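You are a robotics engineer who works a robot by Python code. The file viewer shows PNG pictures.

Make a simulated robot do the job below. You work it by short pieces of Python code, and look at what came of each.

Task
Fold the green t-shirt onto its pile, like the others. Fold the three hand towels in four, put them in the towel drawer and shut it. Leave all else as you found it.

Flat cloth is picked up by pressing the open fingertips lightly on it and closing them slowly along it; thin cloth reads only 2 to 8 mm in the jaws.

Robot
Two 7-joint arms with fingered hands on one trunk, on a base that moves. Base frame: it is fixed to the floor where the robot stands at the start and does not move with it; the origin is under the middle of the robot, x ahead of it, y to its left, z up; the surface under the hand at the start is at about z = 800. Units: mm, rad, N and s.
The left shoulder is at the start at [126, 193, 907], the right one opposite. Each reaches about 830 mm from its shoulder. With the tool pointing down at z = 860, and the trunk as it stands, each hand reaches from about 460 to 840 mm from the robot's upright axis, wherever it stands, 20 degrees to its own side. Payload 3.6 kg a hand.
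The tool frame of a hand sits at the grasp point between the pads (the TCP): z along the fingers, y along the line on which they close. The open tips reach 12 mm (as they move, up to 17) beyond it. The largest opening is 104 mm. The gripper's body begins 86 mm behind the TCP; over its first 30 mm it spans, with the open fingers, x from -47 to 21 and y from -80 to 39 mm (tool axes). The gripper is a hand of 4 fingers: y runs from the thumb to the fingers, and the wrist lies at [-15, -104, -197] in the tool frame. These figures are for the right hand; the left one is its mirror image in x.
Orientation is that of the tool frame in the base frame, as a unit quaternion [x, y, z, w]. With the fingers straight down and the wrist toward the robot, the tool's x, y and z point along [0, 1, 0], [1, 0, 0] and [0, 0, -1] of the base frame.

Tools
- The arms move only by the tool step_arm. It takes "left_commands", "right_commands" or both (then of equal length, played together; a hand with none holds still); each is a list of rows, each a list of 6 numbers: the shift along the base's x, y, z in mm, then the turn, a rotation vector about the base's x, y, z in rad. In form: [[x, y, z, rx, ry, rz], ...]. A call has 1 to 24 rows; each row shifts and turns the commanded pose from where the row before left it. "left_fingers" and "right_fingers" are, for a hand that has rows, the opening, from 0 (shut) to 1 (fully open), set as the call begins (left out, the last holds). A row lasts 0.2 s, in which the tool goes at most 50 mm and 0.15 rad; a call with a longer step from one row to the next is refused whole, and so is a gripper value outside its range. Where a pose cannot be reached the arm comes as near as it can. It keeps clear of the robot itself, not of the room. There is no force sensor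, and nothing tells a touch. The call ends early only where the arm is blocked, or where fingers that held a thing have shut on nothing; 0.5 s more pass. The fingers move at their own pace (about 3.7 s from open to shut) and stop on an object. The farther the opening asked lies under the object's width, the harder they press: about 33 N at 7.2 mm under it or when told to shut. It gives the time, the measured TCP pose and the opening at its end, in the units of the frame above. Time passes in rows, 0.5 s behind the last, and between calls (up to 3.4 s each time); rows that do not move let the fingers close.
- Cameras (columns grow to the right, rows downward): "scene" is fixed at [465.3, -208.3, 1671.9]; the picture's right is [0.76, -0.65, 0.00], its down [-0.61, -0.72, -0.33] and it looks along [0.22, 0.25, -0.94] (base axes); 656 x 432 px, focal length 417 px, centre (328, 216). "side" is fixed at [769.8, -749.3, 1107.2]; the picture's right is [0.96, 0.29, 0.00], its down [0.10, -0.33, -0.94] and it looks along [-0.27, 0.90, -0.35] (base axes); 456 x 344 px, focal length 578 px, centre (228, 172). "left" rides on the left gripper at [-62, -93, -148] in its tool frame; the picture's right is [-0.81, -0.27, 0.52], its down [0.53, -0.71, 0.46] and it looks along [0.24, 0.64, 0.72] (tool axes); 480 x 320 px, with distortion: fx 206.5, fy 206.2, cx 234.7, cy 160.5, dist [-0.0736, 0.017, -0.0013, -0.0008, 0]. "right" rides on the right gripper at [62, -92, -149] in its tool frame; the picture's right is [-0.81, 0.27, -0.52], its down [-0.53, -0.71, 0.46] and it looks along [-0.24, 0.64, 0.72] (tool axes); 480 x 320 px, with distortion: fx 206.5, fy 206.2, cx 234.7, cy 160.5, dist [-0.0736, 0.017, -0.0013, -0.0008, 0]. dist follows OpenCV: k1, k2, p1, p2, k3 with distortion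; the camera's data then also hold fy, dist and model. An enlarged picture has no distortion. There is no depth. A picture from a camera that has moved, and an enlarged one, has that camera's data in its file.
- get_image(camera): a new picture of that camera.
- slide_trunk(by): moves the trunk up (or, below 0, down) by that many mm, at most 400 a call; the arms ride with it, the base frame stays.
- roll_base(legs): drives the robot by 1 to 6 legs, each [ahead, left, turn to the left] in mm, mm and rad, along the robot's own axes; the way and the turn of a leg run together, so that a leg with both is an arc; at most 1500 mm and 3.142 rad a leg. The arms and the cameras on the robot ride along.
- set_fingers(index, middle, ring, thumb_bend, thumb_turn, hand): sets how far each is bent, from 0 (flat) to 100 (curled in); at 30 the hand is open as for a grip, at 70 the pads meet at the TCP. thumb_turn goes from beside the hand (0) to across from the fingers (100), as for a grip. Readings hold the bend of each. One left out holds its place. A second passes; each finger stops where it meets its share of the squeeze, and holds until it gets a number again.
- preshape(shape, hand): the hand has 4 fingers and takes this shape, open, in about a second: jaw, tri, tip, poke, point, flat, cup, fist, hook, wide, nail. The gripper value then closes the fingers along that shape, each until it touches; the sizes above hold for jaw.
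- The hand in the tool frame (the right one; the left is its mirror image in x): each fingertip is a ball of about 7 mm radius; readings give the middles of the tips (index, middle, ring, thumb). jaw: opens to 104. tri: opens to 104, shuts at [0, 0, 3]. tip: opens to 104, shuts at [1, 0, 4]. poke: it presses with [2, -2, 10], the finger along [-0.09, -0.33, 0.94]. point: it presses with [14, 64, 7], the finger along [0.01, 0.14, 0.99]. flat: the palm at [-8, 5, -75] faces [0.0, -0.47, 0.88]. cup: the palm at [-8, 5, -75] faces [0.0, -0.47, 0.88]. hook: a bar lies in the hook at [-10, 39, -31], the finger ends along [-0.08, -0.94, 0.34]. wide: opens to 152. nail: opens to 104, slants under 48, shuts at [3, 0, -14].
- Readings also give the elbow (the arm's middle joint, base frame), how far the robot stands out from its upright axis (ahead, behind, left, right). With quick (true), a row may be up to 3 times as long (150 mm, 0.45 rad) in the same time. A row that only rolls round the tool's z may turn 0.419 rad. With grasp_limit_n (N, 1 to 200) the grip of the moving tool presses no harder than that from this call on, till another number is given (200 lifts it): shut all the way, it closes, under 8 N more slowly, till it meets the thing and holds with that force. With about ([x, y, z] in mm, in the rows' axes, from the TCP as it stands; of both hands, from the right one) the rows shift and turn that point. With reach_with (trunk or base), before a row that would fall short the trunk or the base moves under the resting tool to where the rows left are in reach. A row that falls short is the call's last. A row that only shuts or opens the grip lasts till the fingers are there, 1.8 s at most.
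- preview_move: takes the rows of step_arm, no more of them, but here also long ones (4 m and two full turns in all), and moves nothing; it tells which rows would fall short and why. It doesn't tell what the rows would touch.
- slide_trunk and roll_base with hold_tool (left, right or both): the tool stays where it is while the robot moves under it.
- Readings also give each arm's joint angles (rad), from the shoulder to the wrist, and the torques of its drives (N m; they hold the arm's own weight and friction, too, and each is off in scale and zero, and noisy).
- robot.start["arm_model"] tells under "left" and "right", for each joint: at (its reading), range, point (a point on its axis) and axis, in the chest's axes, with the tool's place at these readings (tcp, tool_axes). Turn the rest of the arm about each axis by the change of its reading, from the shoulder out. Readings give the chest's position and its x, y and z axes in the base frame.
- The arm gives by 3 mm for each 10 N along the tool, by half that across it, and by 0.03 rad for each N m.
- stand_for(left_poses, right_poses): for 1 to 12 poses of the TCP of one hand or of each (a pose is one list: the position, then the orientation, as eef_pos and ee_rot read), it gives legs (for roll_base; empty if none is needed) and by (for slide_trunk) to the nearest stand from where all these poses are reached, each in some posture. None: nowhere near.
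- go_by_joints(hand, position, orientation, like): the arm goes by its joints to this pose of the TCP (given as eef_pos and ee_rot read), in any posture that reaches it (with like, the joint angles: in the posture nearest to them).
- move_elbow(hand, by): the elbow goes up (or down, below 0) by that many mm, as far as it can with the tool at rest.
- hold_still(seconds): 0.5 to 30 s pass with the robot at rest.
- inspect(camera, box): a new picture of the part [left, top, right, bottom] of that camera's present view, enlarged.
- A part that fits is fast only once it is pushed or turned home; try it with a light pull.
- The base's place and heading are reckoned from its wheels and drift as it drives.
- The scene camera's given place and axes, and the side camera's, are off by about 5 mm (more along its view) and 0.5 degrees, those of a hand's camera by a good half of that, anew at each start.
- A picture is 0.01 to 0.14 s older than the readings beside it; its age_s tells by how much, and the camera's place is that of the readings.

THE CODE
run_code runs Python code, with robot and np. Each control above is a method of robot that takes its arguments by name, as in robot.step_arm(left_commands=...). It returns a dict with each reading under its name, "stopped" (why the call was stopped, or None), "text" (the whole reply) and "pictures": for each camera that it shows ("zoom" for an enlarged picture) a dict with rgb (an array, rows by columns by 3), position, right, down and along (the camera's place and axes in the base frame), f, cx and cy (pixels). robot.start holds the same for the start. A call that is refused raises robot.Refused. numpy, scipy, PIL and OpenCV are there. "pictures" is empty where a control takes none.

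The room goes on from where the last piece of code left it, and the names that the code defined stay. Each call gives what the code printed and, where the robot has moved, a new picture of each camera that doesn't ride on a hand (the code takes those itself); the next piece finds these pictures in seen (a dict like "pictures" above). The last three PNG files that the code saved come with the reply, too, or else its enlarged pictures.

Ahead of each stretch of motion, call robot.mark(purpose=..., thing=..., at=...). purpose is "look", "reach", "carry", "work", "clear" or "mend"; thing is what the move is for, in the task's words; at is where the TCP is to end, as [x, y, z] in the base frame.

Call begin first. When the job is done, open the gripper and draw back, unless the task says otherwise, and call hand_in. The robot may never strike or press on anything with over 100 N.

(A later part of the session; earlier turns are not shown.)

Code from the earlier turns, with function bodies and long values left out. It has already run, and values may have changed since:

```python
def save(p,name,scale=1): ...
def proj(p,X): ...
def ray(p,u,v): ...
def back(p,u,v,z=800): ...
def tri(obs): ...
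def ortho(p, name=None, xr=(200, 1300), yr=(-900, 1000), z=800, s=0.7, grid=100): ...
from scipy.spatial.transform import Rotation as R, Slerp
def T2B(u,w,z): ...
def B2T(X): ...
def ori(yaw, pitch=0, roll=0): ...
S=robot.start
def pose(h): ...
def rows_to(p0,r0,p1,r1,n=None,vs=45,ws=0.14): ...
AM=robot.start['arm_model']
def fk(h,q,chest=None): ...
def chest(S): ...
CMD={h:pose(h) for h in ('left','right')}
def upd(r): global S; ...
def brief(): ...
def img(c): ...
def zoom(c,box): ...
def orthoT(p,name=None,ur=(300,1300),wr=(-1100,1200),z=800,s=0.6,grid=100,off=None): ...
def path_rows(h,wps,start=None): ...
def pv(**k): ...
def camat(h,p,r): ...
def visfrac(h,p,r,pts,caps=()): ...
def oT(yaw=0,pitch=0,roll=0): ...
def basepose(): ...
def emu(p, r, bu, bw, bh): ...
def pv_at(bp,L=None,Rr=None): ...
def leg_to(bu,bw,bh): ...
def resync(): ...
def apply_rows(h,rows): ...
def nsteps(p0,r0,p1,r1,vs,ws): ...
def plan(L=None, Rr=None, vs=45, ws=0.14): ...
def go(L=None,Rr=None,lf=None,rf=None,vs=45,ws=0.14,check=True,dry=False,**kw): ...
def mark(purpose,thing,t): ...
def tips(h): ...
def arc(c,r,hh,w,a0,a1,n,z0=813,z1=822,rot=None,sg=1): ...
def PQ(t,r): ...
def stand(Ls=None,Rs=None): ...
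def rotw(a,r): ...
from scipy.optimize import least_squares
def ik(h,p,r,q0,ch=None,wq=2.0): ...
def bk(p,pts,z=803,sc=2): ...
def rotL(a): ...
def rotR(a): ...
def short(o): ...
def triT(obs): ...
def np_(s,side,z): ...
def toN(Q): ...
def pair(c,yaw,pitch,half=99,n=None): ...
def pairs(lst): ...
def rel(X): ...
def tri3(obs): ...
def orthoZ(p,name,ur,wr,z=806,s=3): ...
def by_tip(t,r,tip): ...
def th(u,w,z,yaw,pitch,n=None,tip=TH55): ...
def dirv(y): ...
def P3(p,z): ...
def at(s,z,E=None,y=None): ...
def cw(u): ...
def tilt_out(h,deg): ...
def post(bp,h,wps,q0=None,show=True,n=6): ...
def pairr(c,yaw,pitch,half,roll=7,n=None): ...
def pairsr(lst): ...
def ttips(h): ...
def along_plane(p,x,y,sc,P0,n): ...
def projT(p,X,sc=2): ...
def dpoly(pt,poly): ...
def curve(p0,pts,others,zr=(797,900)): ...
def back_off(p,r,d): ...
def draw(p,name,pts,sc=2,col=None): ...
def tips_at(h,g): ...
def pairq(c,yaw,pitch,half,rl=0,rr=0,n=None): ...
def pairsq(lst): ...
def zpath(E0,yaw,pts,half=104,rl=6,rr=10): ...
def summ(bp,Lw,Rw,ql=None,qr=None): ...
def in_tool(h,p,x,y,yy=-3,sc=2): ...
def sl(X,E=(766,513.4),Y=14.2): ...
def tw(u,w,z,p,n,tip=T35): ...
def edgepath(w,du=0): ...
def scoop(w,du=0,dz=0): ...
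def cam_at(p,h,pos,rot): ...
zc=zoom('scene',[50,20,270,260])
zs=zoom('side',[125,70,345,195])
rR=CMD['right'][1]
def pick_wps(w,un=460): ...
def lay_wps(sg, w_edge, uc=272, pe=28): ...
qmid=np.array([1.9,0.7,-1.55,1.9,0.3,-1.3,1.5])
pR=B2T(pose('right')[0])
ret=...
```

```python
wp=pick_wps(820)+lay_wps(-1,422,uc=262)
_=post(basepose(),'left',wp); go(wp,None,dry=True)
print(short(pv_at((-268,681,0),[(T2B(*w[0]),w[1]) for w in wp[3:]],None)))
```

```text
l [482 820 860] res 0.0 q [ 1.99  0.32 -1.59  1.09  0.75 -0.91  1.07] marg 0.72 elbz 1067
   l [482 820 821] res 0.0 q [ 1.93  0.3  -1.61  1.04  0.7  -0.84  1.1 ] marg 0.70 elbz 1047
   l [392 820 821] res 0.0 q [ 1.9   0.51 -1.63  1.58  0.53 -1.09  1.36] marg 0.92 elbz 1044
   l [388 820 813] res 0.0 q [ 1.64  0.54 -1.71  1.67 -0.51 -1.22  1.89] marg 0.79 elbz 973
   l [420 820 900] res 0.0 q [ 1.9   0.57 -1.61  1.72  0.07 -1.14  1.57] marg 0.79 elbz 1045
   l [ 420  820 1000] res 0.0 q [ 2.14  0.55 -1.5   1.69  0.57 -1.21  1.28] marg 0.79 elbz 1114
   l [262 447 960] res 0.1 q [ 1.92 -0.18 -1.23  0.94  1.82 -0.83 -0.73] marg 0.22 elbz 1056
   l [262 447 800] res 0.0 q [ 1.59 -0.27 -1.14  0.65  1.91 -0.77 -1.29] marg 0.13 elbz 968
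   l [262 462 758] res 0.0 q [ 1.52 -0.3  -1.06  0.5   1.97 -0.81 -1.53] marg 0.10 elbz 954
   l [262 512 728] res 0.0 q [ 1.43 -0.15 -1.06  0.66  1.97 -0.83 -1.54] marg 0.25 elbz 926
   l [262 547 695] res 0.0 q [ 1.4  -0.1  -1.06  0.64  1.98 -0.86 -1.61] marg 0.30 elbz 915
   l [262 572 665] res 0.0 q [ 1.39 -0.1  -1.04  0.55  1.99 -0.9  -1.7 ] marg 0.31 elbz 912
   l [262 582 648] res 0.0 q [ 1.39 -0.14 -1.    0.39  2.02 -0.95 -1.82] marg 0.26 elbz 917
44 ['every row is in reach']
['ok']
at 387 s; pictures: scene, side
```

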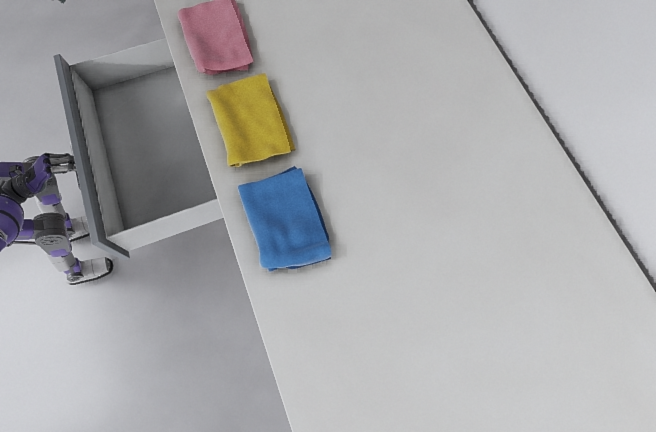

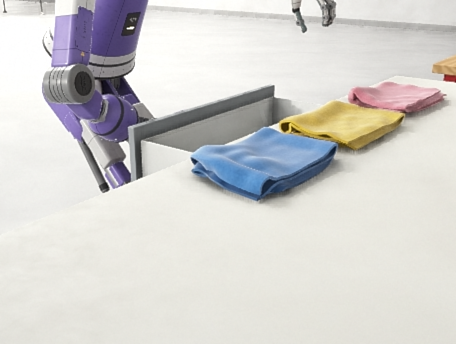

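```python
def arm_pts(b,h,q):
    pts=fk(h,q,chest(S))[2]
    x,y,hh=S['robot x, y, heading']; Rr=R.from_euler('z',hh-np.radians(b[2]-19.4))
    return np.array([B2T(Rr.inv().apply(p-np.array([x,y,0]))+T2B(b[0],b[1],0)) for p in pts])
def seg_d(P,a,b_):
    a=np.array(a,float);b_=np.array(b_,float);t=np.clip((P-a)@(b_-a)/((b_-a)@(b_-a)),0,1);return np.linalg.norm(P-a-t*(b_-a))
DR=dict(panel=((115,400,764),(115,962,764)),rw=((123,416,727),(405,416,727)),lw=((123,946,727),(405,946,727)),tab=((405,0,795),(405,1149,795)))
def clear(b,h,wps,q0):
    q=q0;res=[]
    for wp in wps:
        o,q=post(b,h,[wp],q,show=False); P=arm_pts(b,h,q)
        balls=[(P[3],68),(P[4],60)]+[(P[4]+(P[5]-P[4])*t,r) for t,r in [(.2,72),(.4,76),(.6,62),(.8,48)]]+[(P[5],58),(P[6],45)]
        T_=np.array(wp[0],float); sx=1 if h=='right' else -1
        for t,r in [((62*sx,-92,-149),24),((-13*sx,-55,-100),30),((-13*sx,10,-100),34),((0,-45,-55),16)]: balls.append((T_+B2T(wp[1].apply(t)),r))
        best=min((seg_d(c,*v)-r,k,i) for i,(c,r) in enumerate(balls) for k,v in DR.items()); res.append('%d%s%d'%(best[0],best[1],best[2]))
    return res,q
qL=np.array(S['left_joint angles']); qR=np.array([1.62,0.76,-1.16,1.96,0.32,-1.29,1.17])
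for b in [(-268,747,0),(-268,681,0),(-230,681,0),(-190,681,0)]:
    print(b)
    print('  L',clear(b,'left',pick_wps(820)+lay_wps(-1,422,262),qL)[0][3:])
    r_,q=clear(b,'right',pick_wps(562)+lay_wps(1,940,262),qR); print('  R',r_[3:])
    print('  R2',clear(b,'right',pick_wps(303)+lay_wps(1,775,262,20),q)[0][3:])
```

```text
(-268, 747, 0)
  L ['59panel6', '119tab11', '224tab11', '224panel0', '107panel2', '74panel2', '47panel2', '30panel2', '17panel2', '11panel2']
  R ['42panel3', '119tab11', '224tab11', '181panel0', '85panel2', '49panel2', '28panel2', '13panel2', '1panel2', '-7panel2']
  R2 ['74tab11', '119tab11', '224tab11', '159panel0', '70panel2', '39panel2', '24panel2', '12panel2', '17panel2', '8panel2']
(-268, 681, 0)
  L ['59panel6', '119tab11', '224tab11', '220panel0', '103panel2', '65panel2', '42panel2', '25panel2', '12panel2', '3panel2']
  R ['39panel3', '119tab11', '223panel0', '187panel0', '89panel2', '54panel2', '31panel2', '15panel2', '3panel2', '-4panel2']
  R2 ['74tab11', '119tab11', '224tab11', '147panel0', '66panel2', '34panel2', '17panel2', '5panel2', '10panel2', '1panel2']
(-230, 681, 0)
  L ['59panel6', '119tab11', '224tab11', '226tab11', '110panel2', '69panel2', '45panel2', '27panel2', '14panel2', '3panel2']
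  R ['40panel3', '119tab11', '222panel0', '185panel0', '89panel0', '55panel2', '31panel2', '15panel2', '2panel2', '-7panel2']
  R2 ['74tab11', '119tab11', '224tab11', '138panel0', '63panel1', '32panel2', '14panel2', '1panel2', '7panel2', '0panel2']
(-190, 681, 0)
  L ['59panel6', '119tab11', '224tab11', '226tab11', '114tab9', '82panel2', '55panel2', '37panel2', '23panel2', '12panel2']
  R ['41panel3', '119tab11', '224tab11', '193panel0', '88panel0', '60panel0', '40panel2', '23panel2', '10panel2', '0panel2']
  R2 ['74tab11', '119tab11', '224tab11', '136panel0', '64panel1', '34panel2', '15panel2', '4panel2', '12panel2', '4panel2']
at 387 s; pictures: none, as the robot has not moved
```

```python
def ik_elb(b,h,wp,q0,ze):
    p,r=emu(T2B(*wp[0]),wp[1],*b); ch=chest(S); lo,hi=np.array(AM[h]['range']).T
    def f(q):
        t,Rt,pts,_=fk(h,q,ch);return np.r_[t-p,200*(R.from_matrix(Rt)*r.inv()).as_rotvec(),0.1*(pts[3][2]-ze),0.3*(q-q0)]
    s=least_squares(f,np.clip(q0,lo+1e-3,hi-1e-3),bounds=(lo,hi)); return s.x,np.linalg.norm(s.fun[:6])
for b in [(-268,747,0),(-268,681,0),(-215,700,0)]:
  print(b)
  for h,wps in [('left',lay_wps(-1,422,262)),('right',lay_wps(1,940,262)),('right',lay_wps(1,775,262,20))]:
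    _,q=post(b,h,pick_wps(820 if h=='left' else 562)+wps[:2],qL if h=='left' else qR,show=False)
    z0=arm_pts(b,h,q)[3][2]; out=[]
    for dz in (0,40,80):
        q1,e=ik_elb(b,h,wps[1],q,z0+dz); c,q2=clear(b,h,wps[2:],q1); lo,hi=np.array(AM[h]['range']).T
        out.append((int(arm_pts(b,h,q1)[3][2]),c[-1],round(float(np.min(np.minimum(q2-lo,hi-q2))),2),int(arm_pts(b,h,q2)[3][2])))
    print('  ',h,out)
```

```text
(-268, 747, 0)
   left [(966, '11panel2', 0.29, 912), (1006, '30panel3', 0.17, 929), (1015, '33panel3', 0.01, 933)]
   right [(924, '-7panel2', 0.65, 885), (964, '9panel2', 0.6, 904), (1004, '26panel3', 0.26, 926)]
   right [(927, '14panel3', 0.8, 910), (967, '20rw6', 0.6, 932), (1007, '20rw6', 0.3, 956)]
(-268, 681, 0)
   left [(950, '3panel2', 0.52, 896), (990, '22panel2', 0.4, 916), (1022, '36panel3', 0.02, 936)]
   right [(932, '-4panel2', 0.49, 887), (972, '13panel2', 0.55, 906), (1012, '32panel3', 0.15, 929)]
   right [(921, '10panel2', 0.86, 900), (961, '20rw6', 0.66, 924), (1001, '20rw6', 0.36, 949)]
(-215, 700, 0)
   left [(946, '6panel2', 0.65, 878), (986, '24panel2', 0.59, 898), (1026, '49panel3', 0.11, 930)]
   right [(917, '-6panel2', 0.71, 867), (957, '10panel2', 0.75, 885), (997, '28panel2', 0.49, 907)]
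   right [(920, '16panel2', 0.91, 899), (960, '20rw6', 0.69, 925), (1000, '20rw6', 0.44, 951)]
at 387 s; pictures: none, as the robot has not moved
```

```python
mark('clear','towel drawer',(385,610,890))
ret=ret[:5]+[((385,610,890),oT(0,18))]
Lr=[((251,936,945),None)]*4+[((310,900,920),oT(0,16)),((385,868,890),oT(0,14))]
go(Lr,ret,lf=0.5,rf=0.42)
mark('reach','yellow and pink hand towels',(420,690,890))
r=upd(robot.roll_base(legs=[leg_to(-232,700,0.3)])); print(r['stopped']); resync(); print(basepose()); brief()
A=img('left'); save(A,'l.png',2); B=img('right'); save(B,'r.png',2)
```

```text
left at [384.3 868.  890.3] err [-0.7  0.   0.3] ang 0.2 open 51.2
right at [384.7 610.2 889.5] err [-0.3  0.2 -0.5] ang 0.3 open 43.5
None
(np.float64(-228.25248942347721), np.float64(700.2412306284066), np.float64(0.320505422143583))
left T [423.9 820.2 889.5] B [672.3, 632.8, 889.5] open 51.2 q [ 2.02  0.69 -1.6   1.75  0.62 -1.12  1.29] elb [ 108. 1070. 1081.]
right T [423.5 562.5 888.9] B [586.3, 389.9, 888.9] open 43.5 q [ 1.62  0.71 -1.1   1.81  0.42 -1.24  1.05] elb [ 84. 327. 997.]
base [17.3, 736.3, -0.333] chest [77.9, 714.4, 1120.7] [0.8017, -0.2741, -0.5311] trunk [-342.0, 194.0] out [710.0, 280.0, 430.0, 450.0] clock 394.8
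at 395 s; pictures: scene, side, l.png, r.png
```

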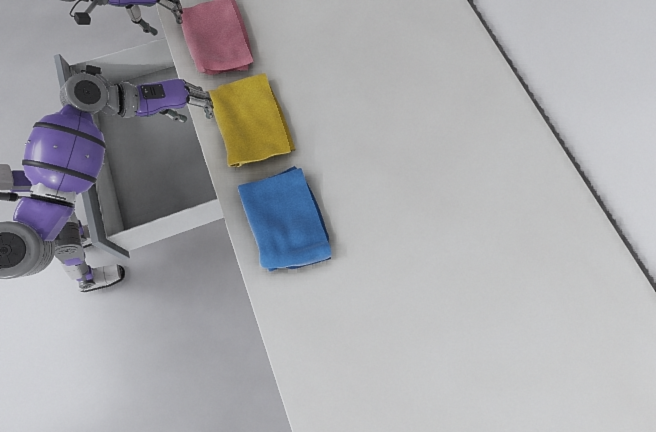

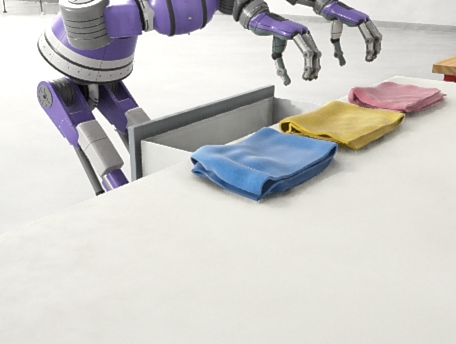

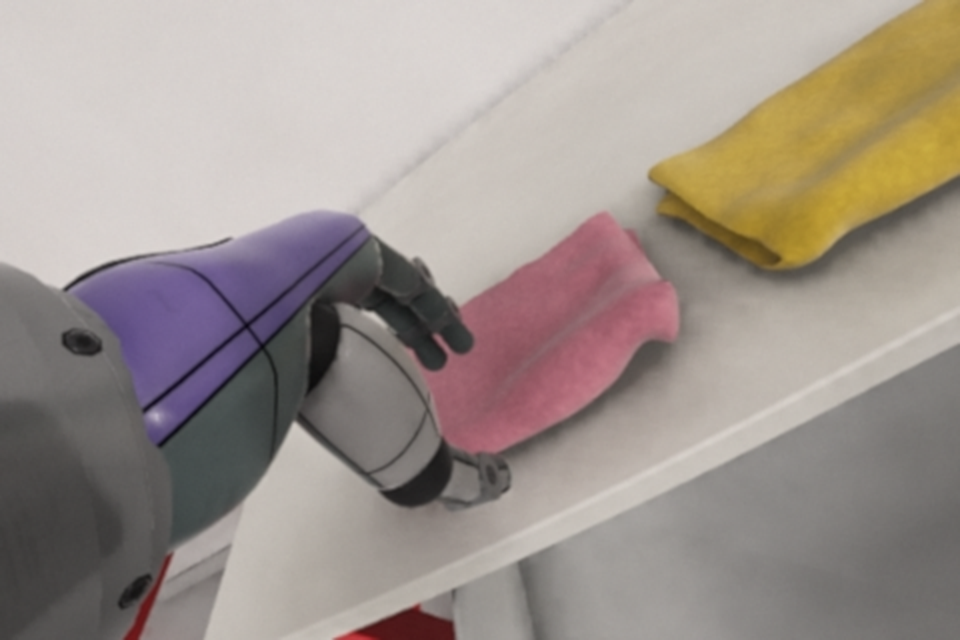

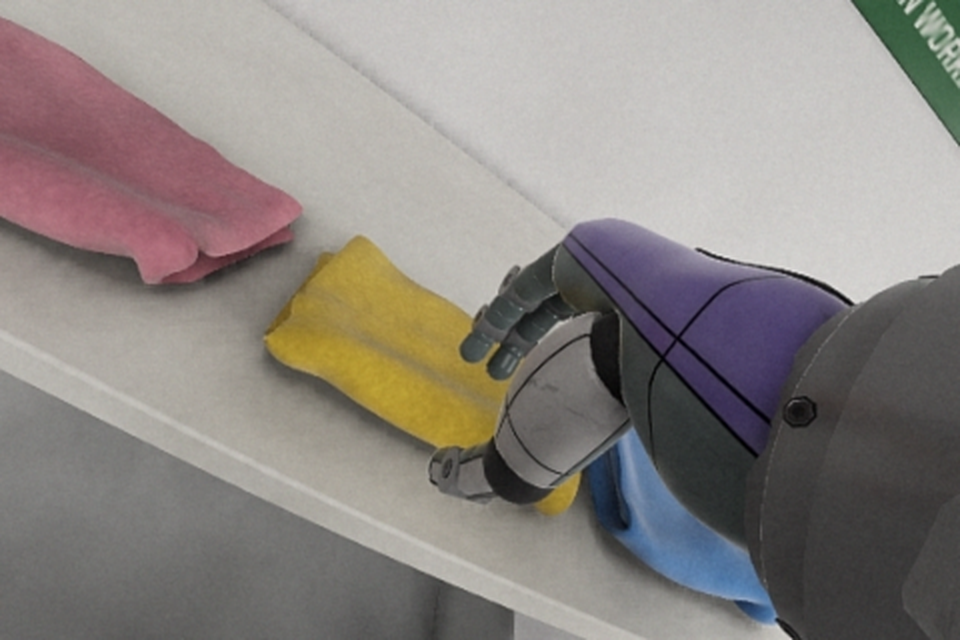

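```python
print('table edge',bk(A,[(330,620),(600,497),(955,308)],801).tolist(),bk(B,[(3,330),(300,483),(610,625)],801).tolist())
print('yellow far-left',triT([(A,649,173),(B,360,237)]),'pink far-right',triT([(A,606,212),(B,302,209)]))
sc=seen['scene']
zc=zoom('scene',[160,0,350,280]); 
orthoT(zc,'oc.png',ur=(380,660),wr=(150,980),s=1,grid=50,z=822)
print('scene yellow far-left',bk(sc,[(266,73)],828,sc=1),'pink far-right',bk(sc,[(253,63)],822,sc=1))
print('right wall',along_plane(B,513,612,2,(0,0,727),(0,0,1)),'left wall',along_plane(A,452,592,2,(0,0,727),(0,0,1)),along_plane(A,456,636,2,(0,0,727),(0,0,1)))
```

```text
table edge [[404.3, 999.9, 801.0], [403.3, 803.2, 801.0], [404.5, 623.4, 801.0]] [[406.0, 745.0, 801.0], [405.8, 600.5, 801.0], [405.1, 382.9, 801.0]]
yellow far-left (array([616.9, 652.9, 818.9]), array([0.6, 0.6])) pink far-right (array([598.4, 701.4, 821.7]), array([0.1, 0.1]))
scene yellow far-left [[609.8 638.1 828. ]] pink far-right [[589.9 683.2 822. ]]
right wall [426.2 404.1 727. ] left wall [423.1 952.1 727. ] [393.9 952.6 727. ]
at 395 s; pictures: oc.png
```

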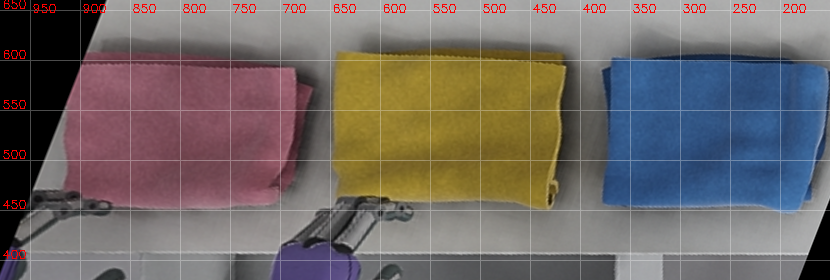

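```python
F50=(0,34,4)
def fw(u,w,z,p,n=None): return by_tip((u,w,z),oT(0,p),F50)+((n,) if n else ())
mark('reach','yellow and pink hand towels',(472,680,822))
go([fw(505,809,850,5,2),fw(505,809,820.5,5,3)],[fw(510,548,850,5,2),fw(510,548,820.5,5,3)],lf=0.5,rf=0.5)
print(np.round(tips('left'),1),np.round(tips('right'),1))
zs=zoom('side',[260,40,456,170]); save(zs,'zs.png',2)
```

```text
left at [470.7 808.8 823.3] err [-0.1 -0.2  1.8] ang 0.3 open 51.2
right at [475.4 547.7 823.2] err [-0.4 -0.3  1.7] ang 0.4 open 50.8
[[503.9 802.7 823. ]
 [504.3 820.8 822.1]
 [504.1 836.1 826.4]
 [438.5 808.9 817. ]] [[509.2 553.3 821.6]
 [508.9 537.  823. ]
 [508.9 519.5 826.9]
 [442.2 547.2 817.4]]
at 396 s; pictures: scene, side, zs.png
```

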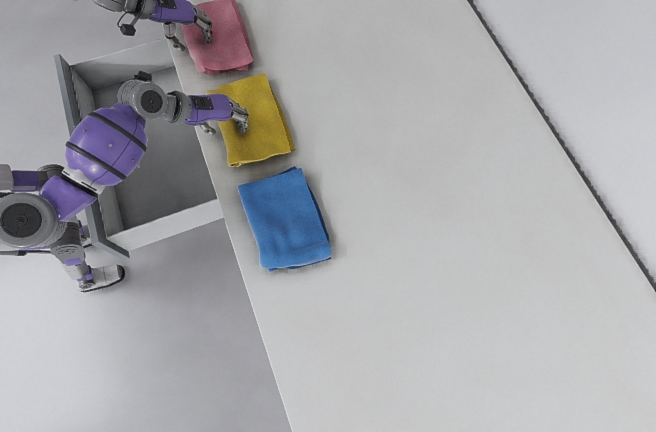

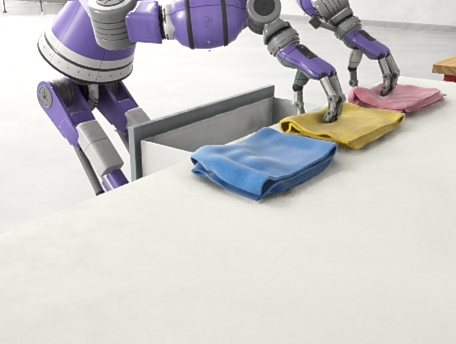

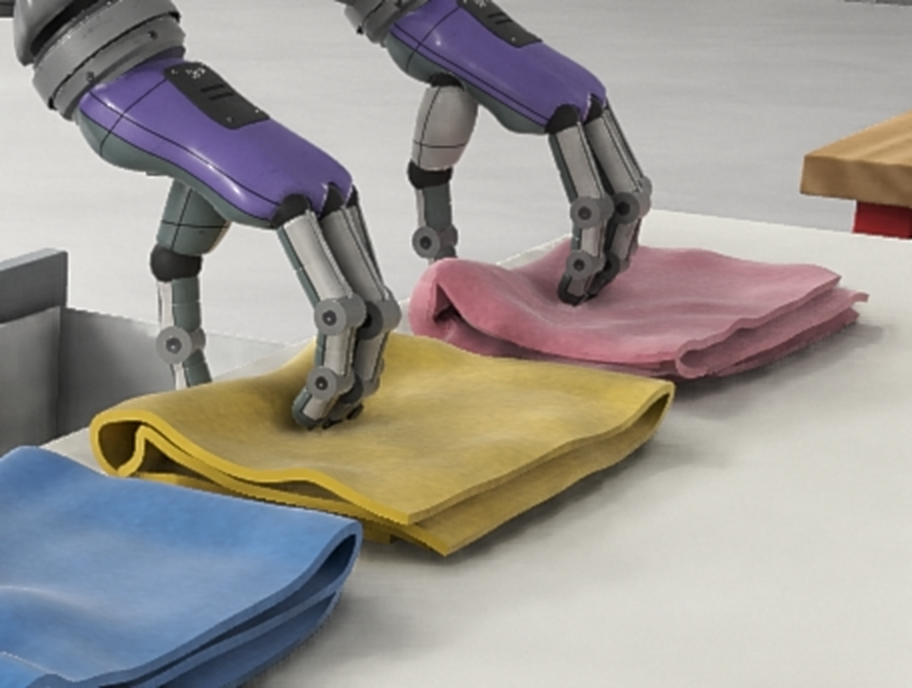

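```python
mark('work','yellow and pink hand towels',(388,680,822))
go([fw(423,809,820.5,5,5)],[fw(423,548,820.5,5,5)])
A=img('left'); B=img('right'); save(A,'l.png',2); save(B,'r.png',2)
zs=zoom('side',[220,40,420,170]); save(zs,'zs.png',2)
```

```text
left at [388.2 809.1 822.7] err [-0.6  0.1  1.2] ang 0.2 open 52.0
right at [389.2 548.4 822.9] err [0.5 0.4 1.4] ang 0.7 open 52.2
at 398 s; pictures: scene, side, l.png, r.png, zs.png
```

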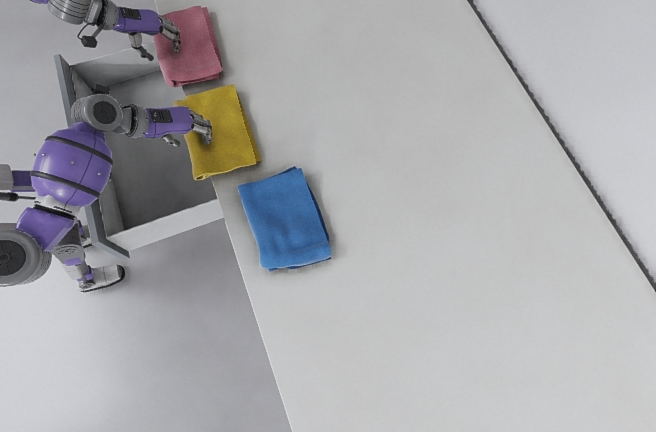

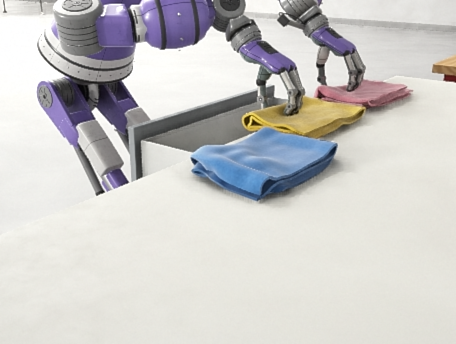

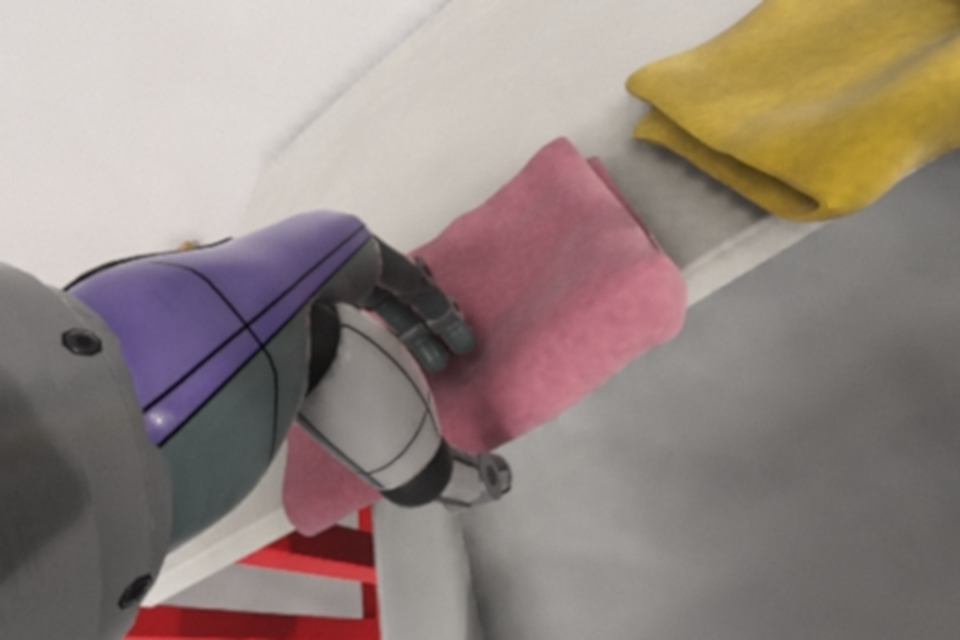

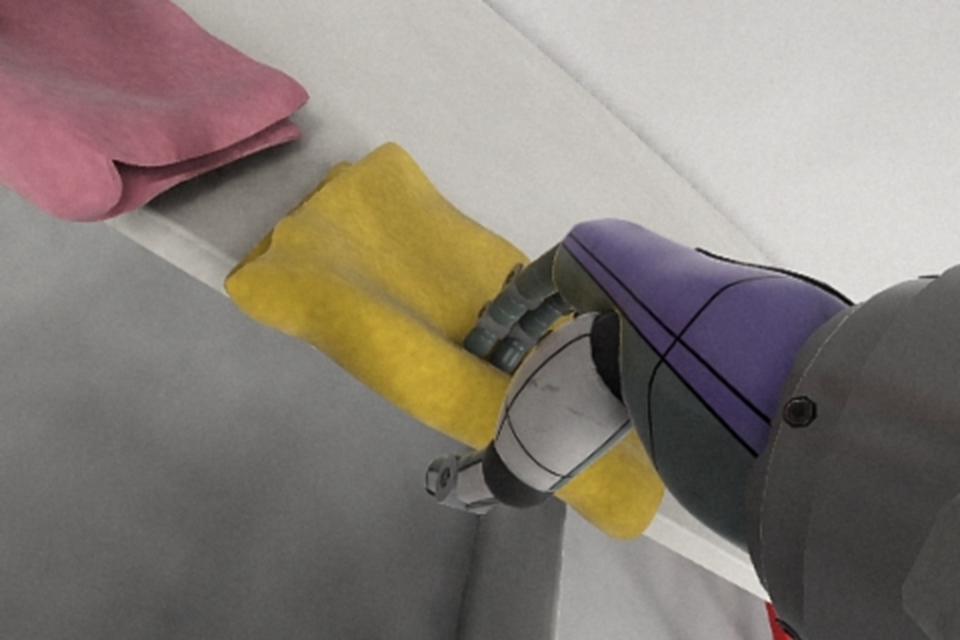

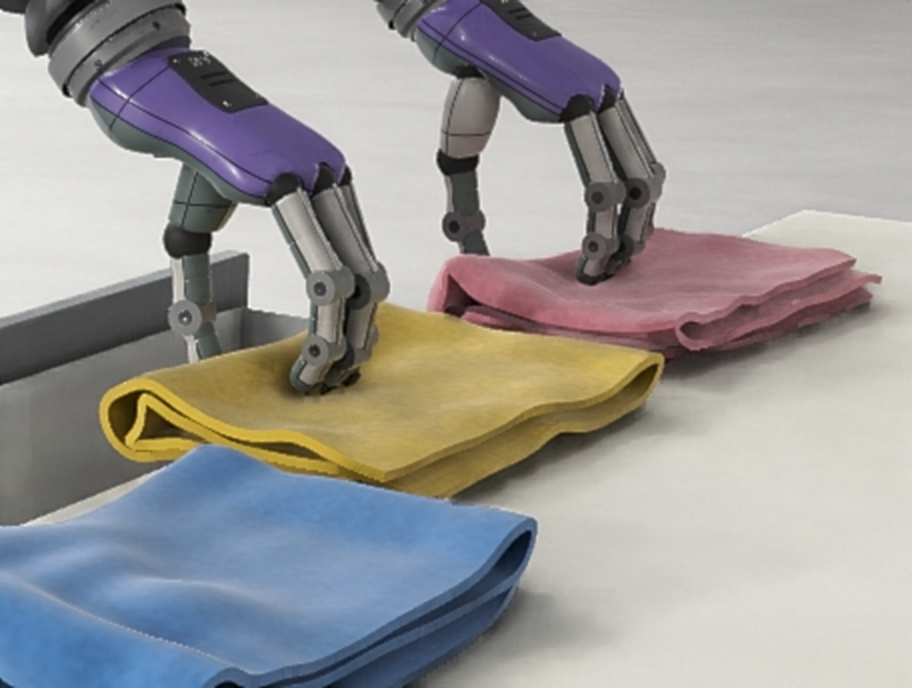

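```python
T62=(0,-40,3)
def under(w,p): return [tw(350,w,815,25,3,(0,-37,3)),tw(350,w,780,p,3,T62),tw(384,w,781,p,2,T62),tw(385,w,790,p,1,T62)]
Lw=under(810,57);Rw=under(547,52)
print(clear(basepose(),'left',Lw,np.array(S['left_joint angles']))[0],clear(basepose(),'right',Rw,np.array(S['right_joint angles']))[0])
mark('reach','yellow and pink hand towels',(389,680,811))
go(Lw,Rw,lf=0.62,rf=0.62); brief()
A=img('left'); B=img('right'); save(A,'l.png',2); save(B,'r.png',2)
zs=zoom('side',[220,40,420,170]); save(zs,'zs.png',2)
```

```text
['94tab11', '19panel6', '39panel6', '47panel6'] ['94tab11', '30panel3', '28panel3', '35panel3']
left at [403.7 809.7 825.5] err [-0.6 -0.3  0.3] ang 0.1 open 66.0
right at [405.9 547.6 824.7] err [-1.4  0.6  1.3] ang 0.2 open 64.2
left T [403.7 809.7 825.5] B [649.7, 629.6, 825.5] open 66.0 q [ 1.59  0.66 -1.76  1.76 -0.75 -1.3   2.  ] elb [  74. 1063.  970.]
right T [405.9 547.6 824.7] B [564.7, 381.7, 824.7] open 64.2 q [ 1.16  0.76 -1.12  1.83 -0.77 -0.96  1.69] elb [  4. 313. 914.]
base [17.4, 736.1, -0.333] chest [77.8, 714.6, 1120.6] [0.8018, -0.2742, -0.531] trunk [-342.0, 194.0] out [670.0, 280.0, 430.0, 460.0] clock 400.8
at 401 s; pictures: scene, side, l.png, r.png, zs.png
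```

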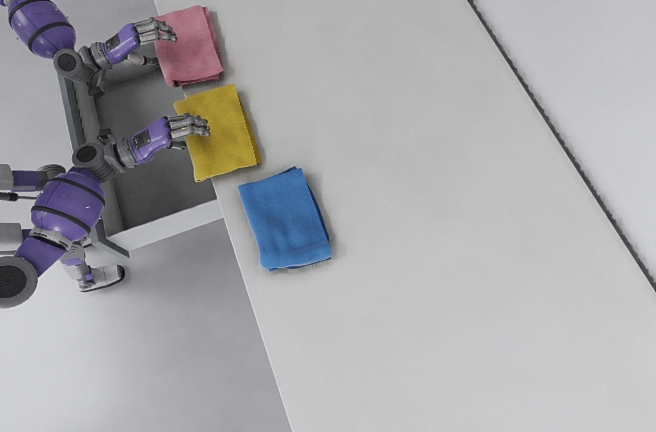

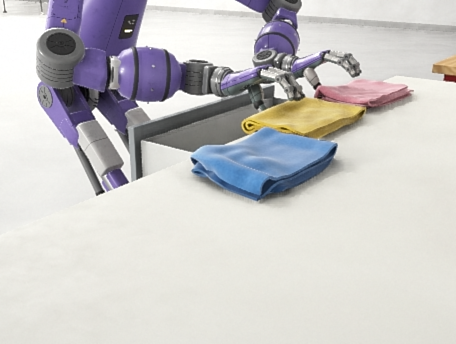

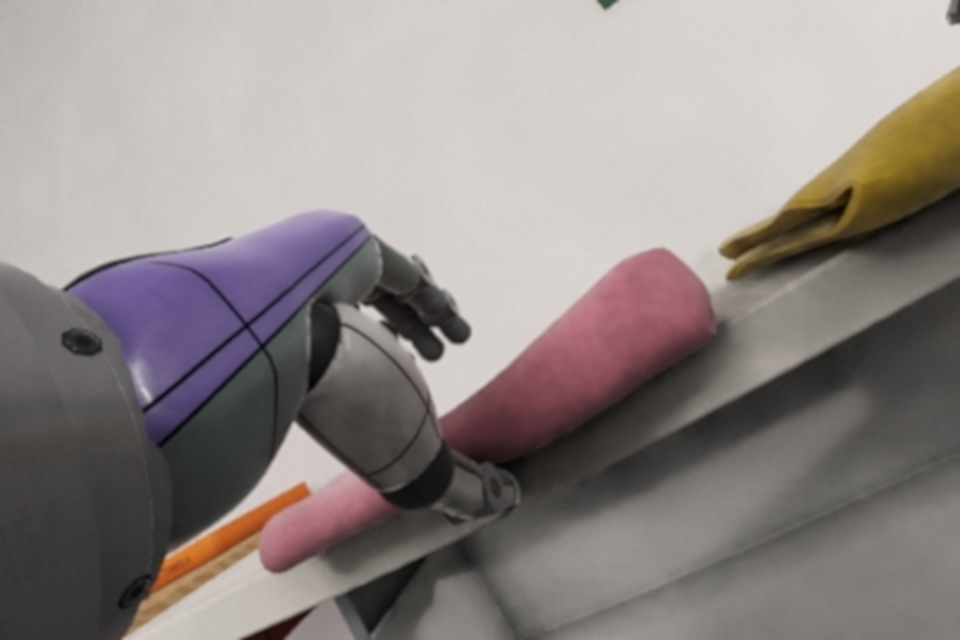

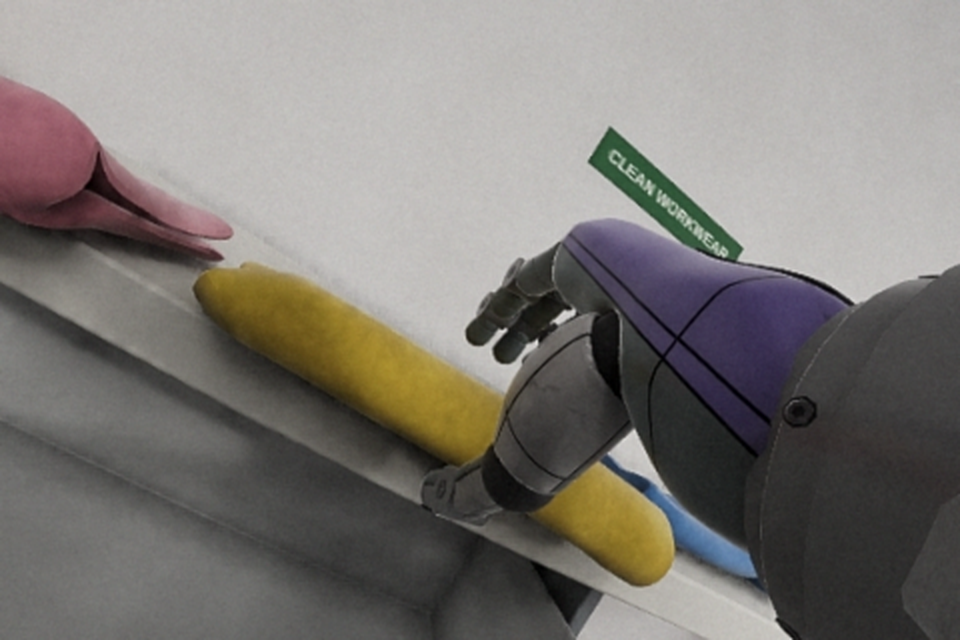

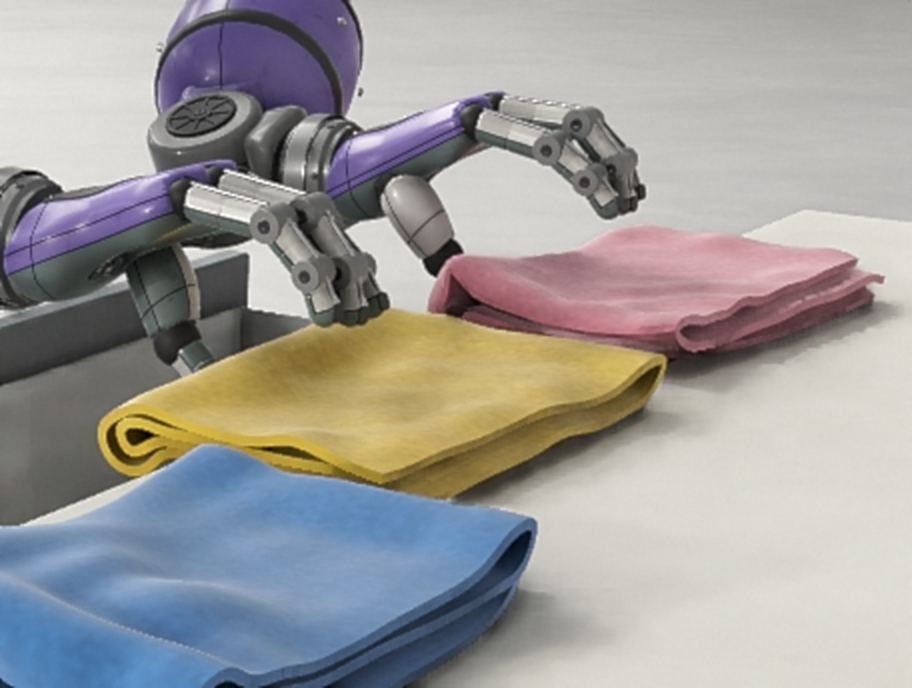

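```python
go([((393,810,813),oT(0,57),9),((393,810,813),oT(0,57),3)],[((394,547,813),oT(0,52),9),((394,547,813),oT(0,52),3)],lf=0,rf=0)
print(ttips('left'),ttips('right'))
A=img('left'); B=img('right'); save(A,'l.png',2); save(B,'r.png',2)
zs=zoom('side',[220,40,420,170]); save(zs,'zs.png',2)
```

```text
left at [391.3 809.9 816.8] err [-1.7 -0.1  3.8] ang 0.4 open 0.0
right at [392.1 547.1 817.5] err [-1.9  0.1  4.5] ang 0.5 open 2.5
[[ -7.3   8.3   5.7]
 [  8.    8.3   5.5]
 [ 27.7   1.8   1. ]
 [ -1.  -13.2   3.1]] [[  6.9   8.2   5. ]
 [ -5.6   6.7   4.4]
 [-27.2  -0.2   0.4]
 [  2.4 -13.7   3. ]]
at 404 s; pictures: scene, side, l.png, r.png, zs.png
```

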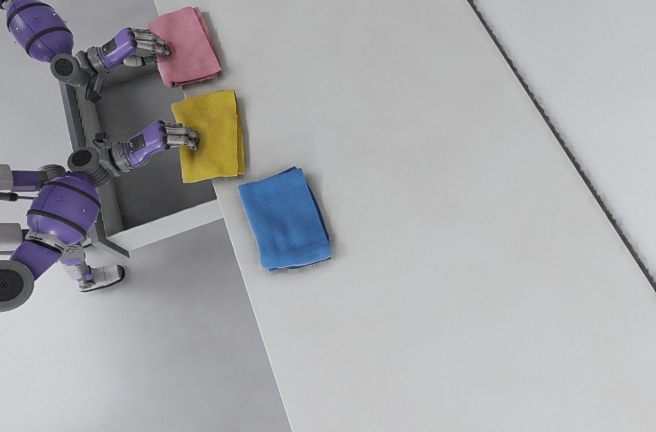

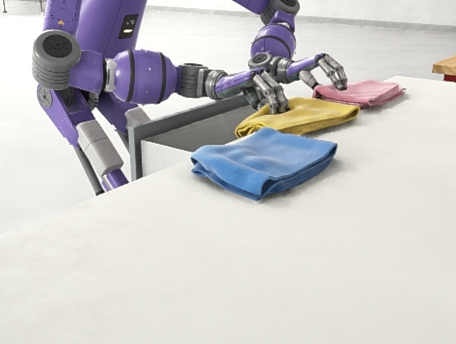

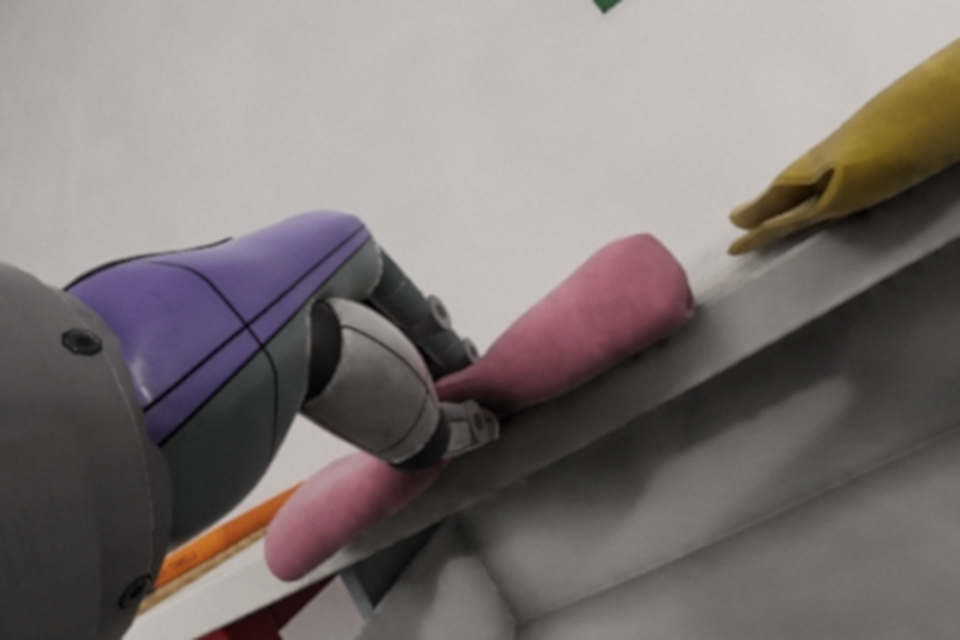

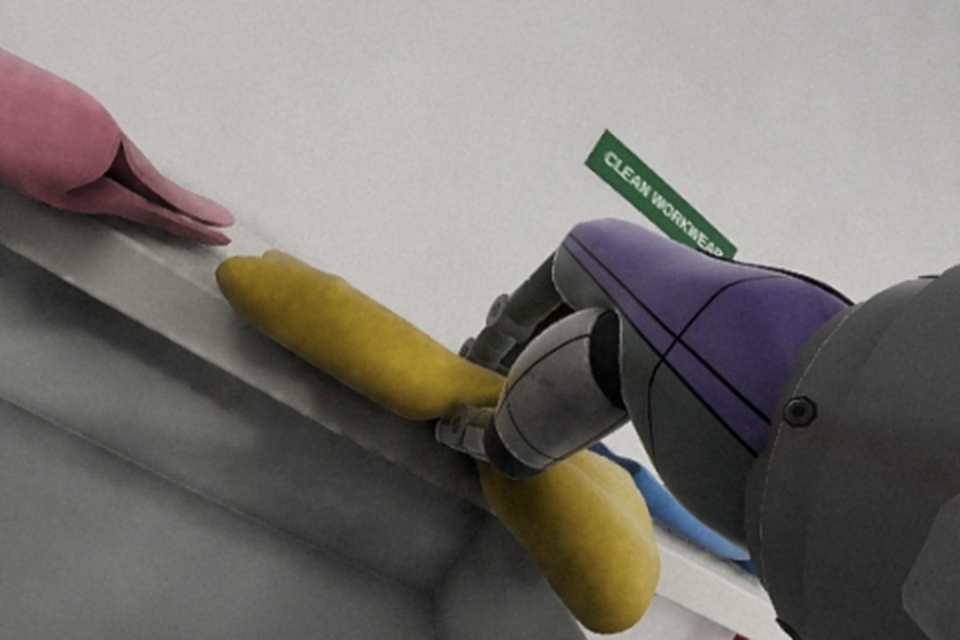

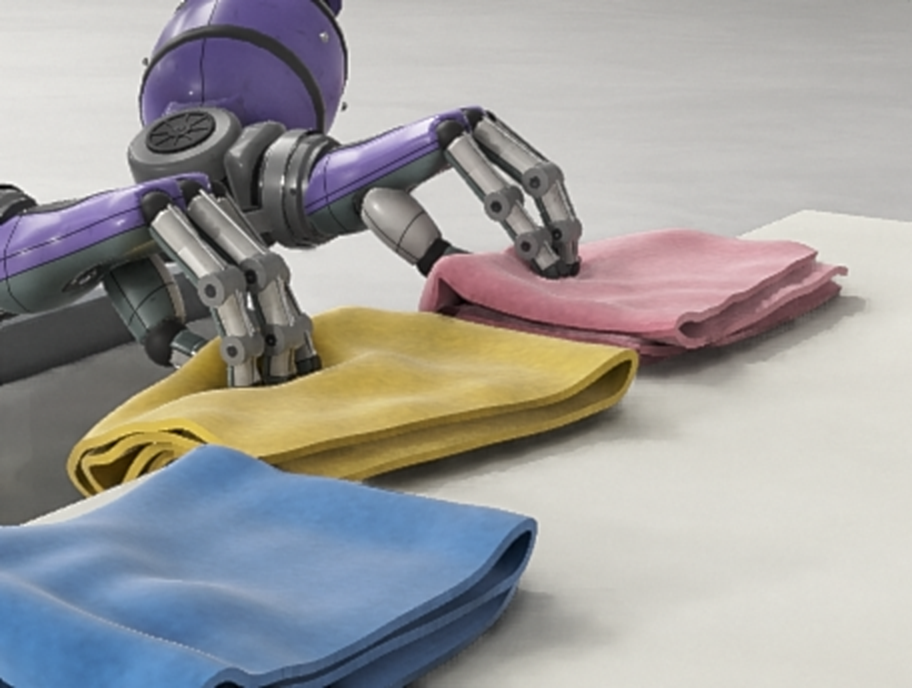

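```python
mark('carry','yellow and pink hand towels',(440,680,995))
go([((398,810,838),oT(0,52),2),((425,820,905),oT(0,38),2),((440,850,995),oT(0,22),3)],[((398,547,838),oT(0,48),2),((425,547,905),oT(0,36),2),((440,547,995),oT(0,22),3)])
print(ttips('left')[3],ttips('right')[3]); brief()
A=img('left'); B=img('right'); save(A,'l.png',2); save(B,'r.png',2)
zs=zoom('side',[220,0,420,130]); save(zs,'zs.png',2)
```

```text
left at [438.6 849.2 995.6] err [-1.4 -0.8  0.6] ang 0.3 open 0.0
right at [438.2 547.  996. ] err [-1.8  0.   1. ] ang 0.2 open 0.0
[ -0.4 -14.4   3.1] [  2.6 -17.    3.7]
left T [438.6 849.2 995.6] B [695.8, 655.3, 995.6] open 0.0 q [ 2.19  0.78 -1.56  1.8   0.69 -1.12  1.22] elb [  91. 1094. 1126.]
right T [438.2 547.  996. ] B [595.0, 370.4, 996.0] open 0.0 q [ 1.8   0.73 -1.03  1.82  0.55 -1.31  0.95] elb [  96.  319. 1043.]
base [17.3, 736.1, -0.333] chest [77.9, 714.6, 1120.6] [0.8018, -0.2742, -0.531] trunk [-342.0, 194.0] out [700.0, 280.0, 460.0, 460.0] clock 406.1
at 407 s; pictures: scene, side, l.png, r.png, zs.png
```

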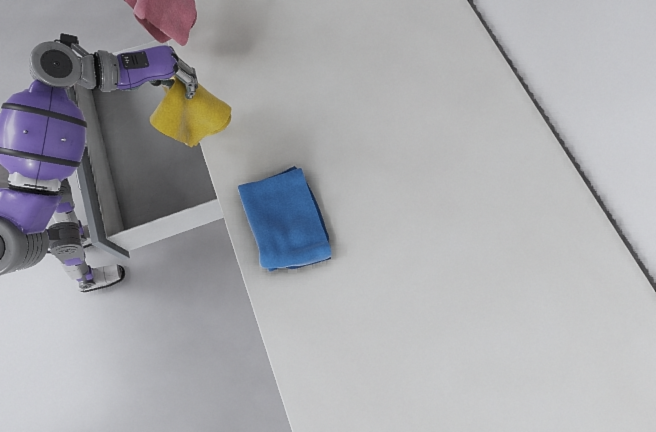

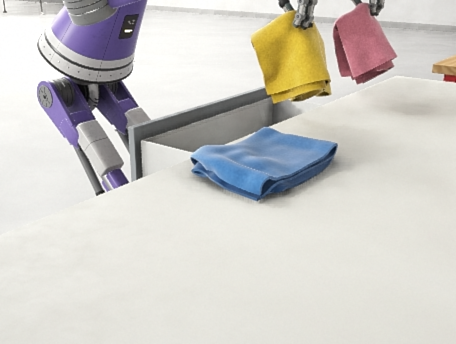

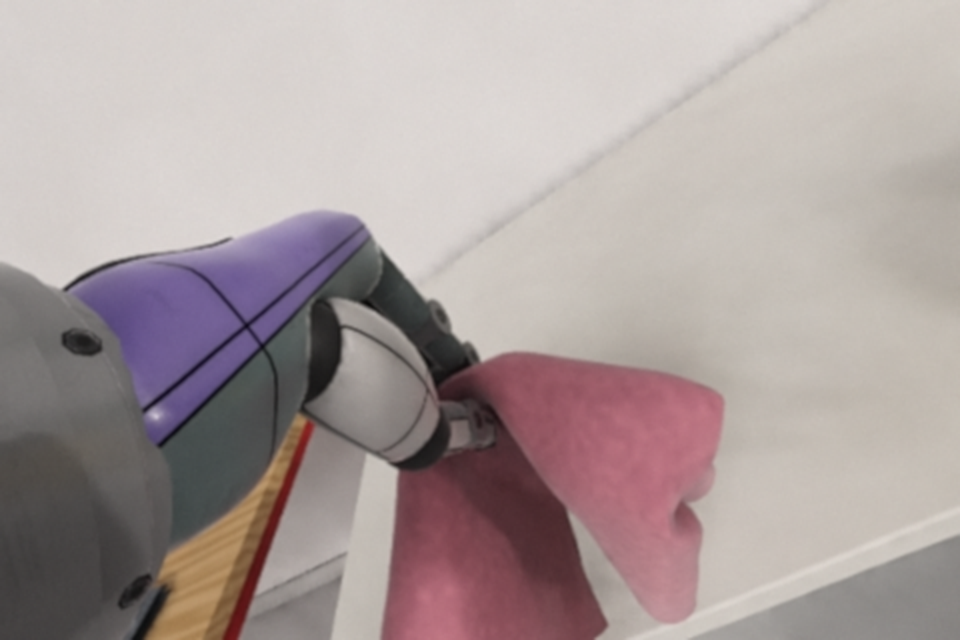

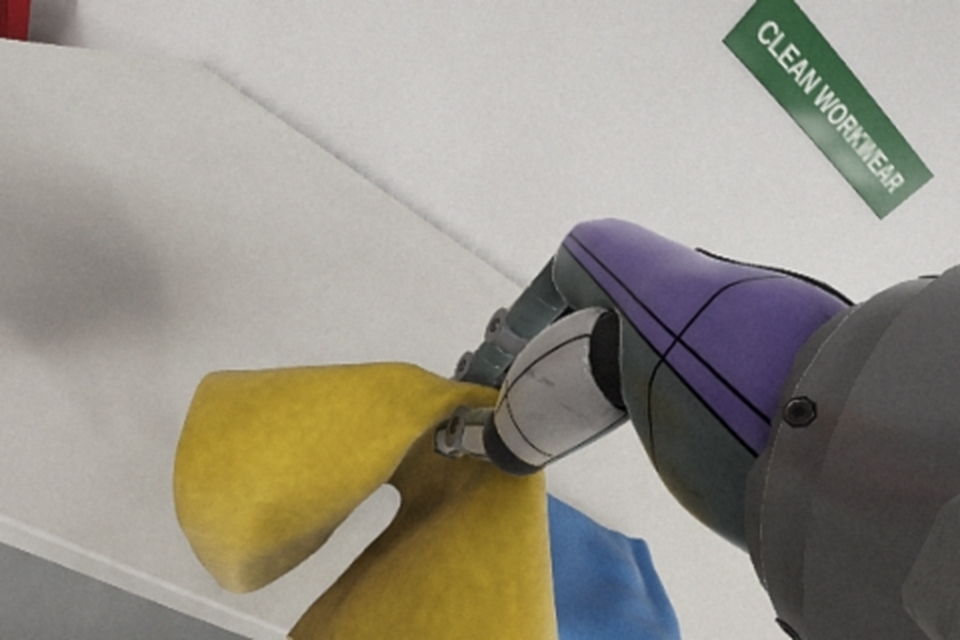

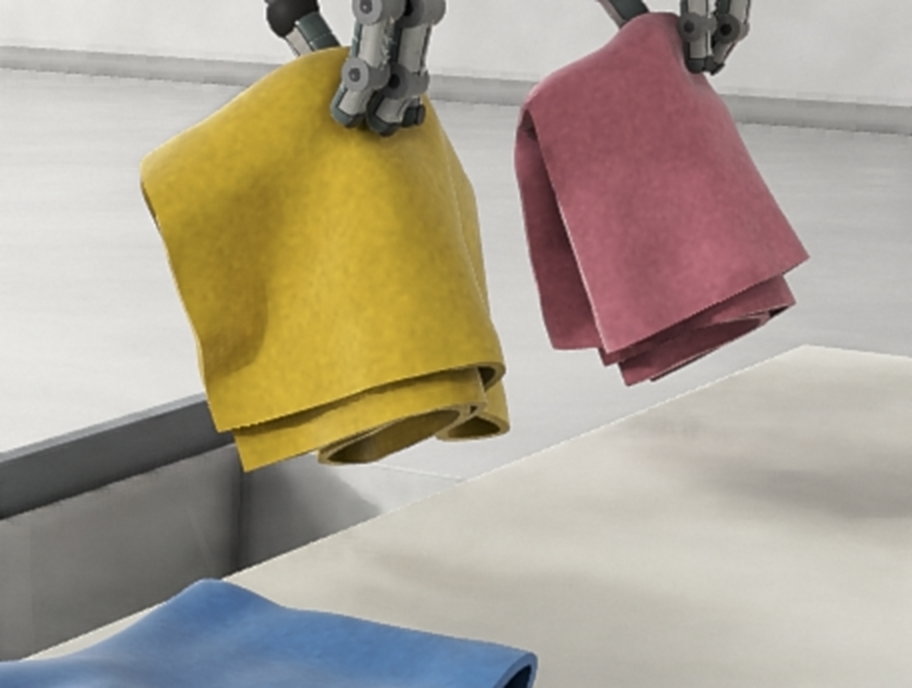

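```python
zc=zoom('scene',[110,0,260,160]); save(zc,'zc.png',2)
zs=zoom('side',[220,0,420,130]); save(zs,'zs.png',2)
```

```text
at 411 s; pictures: zc.png, zs.png
```

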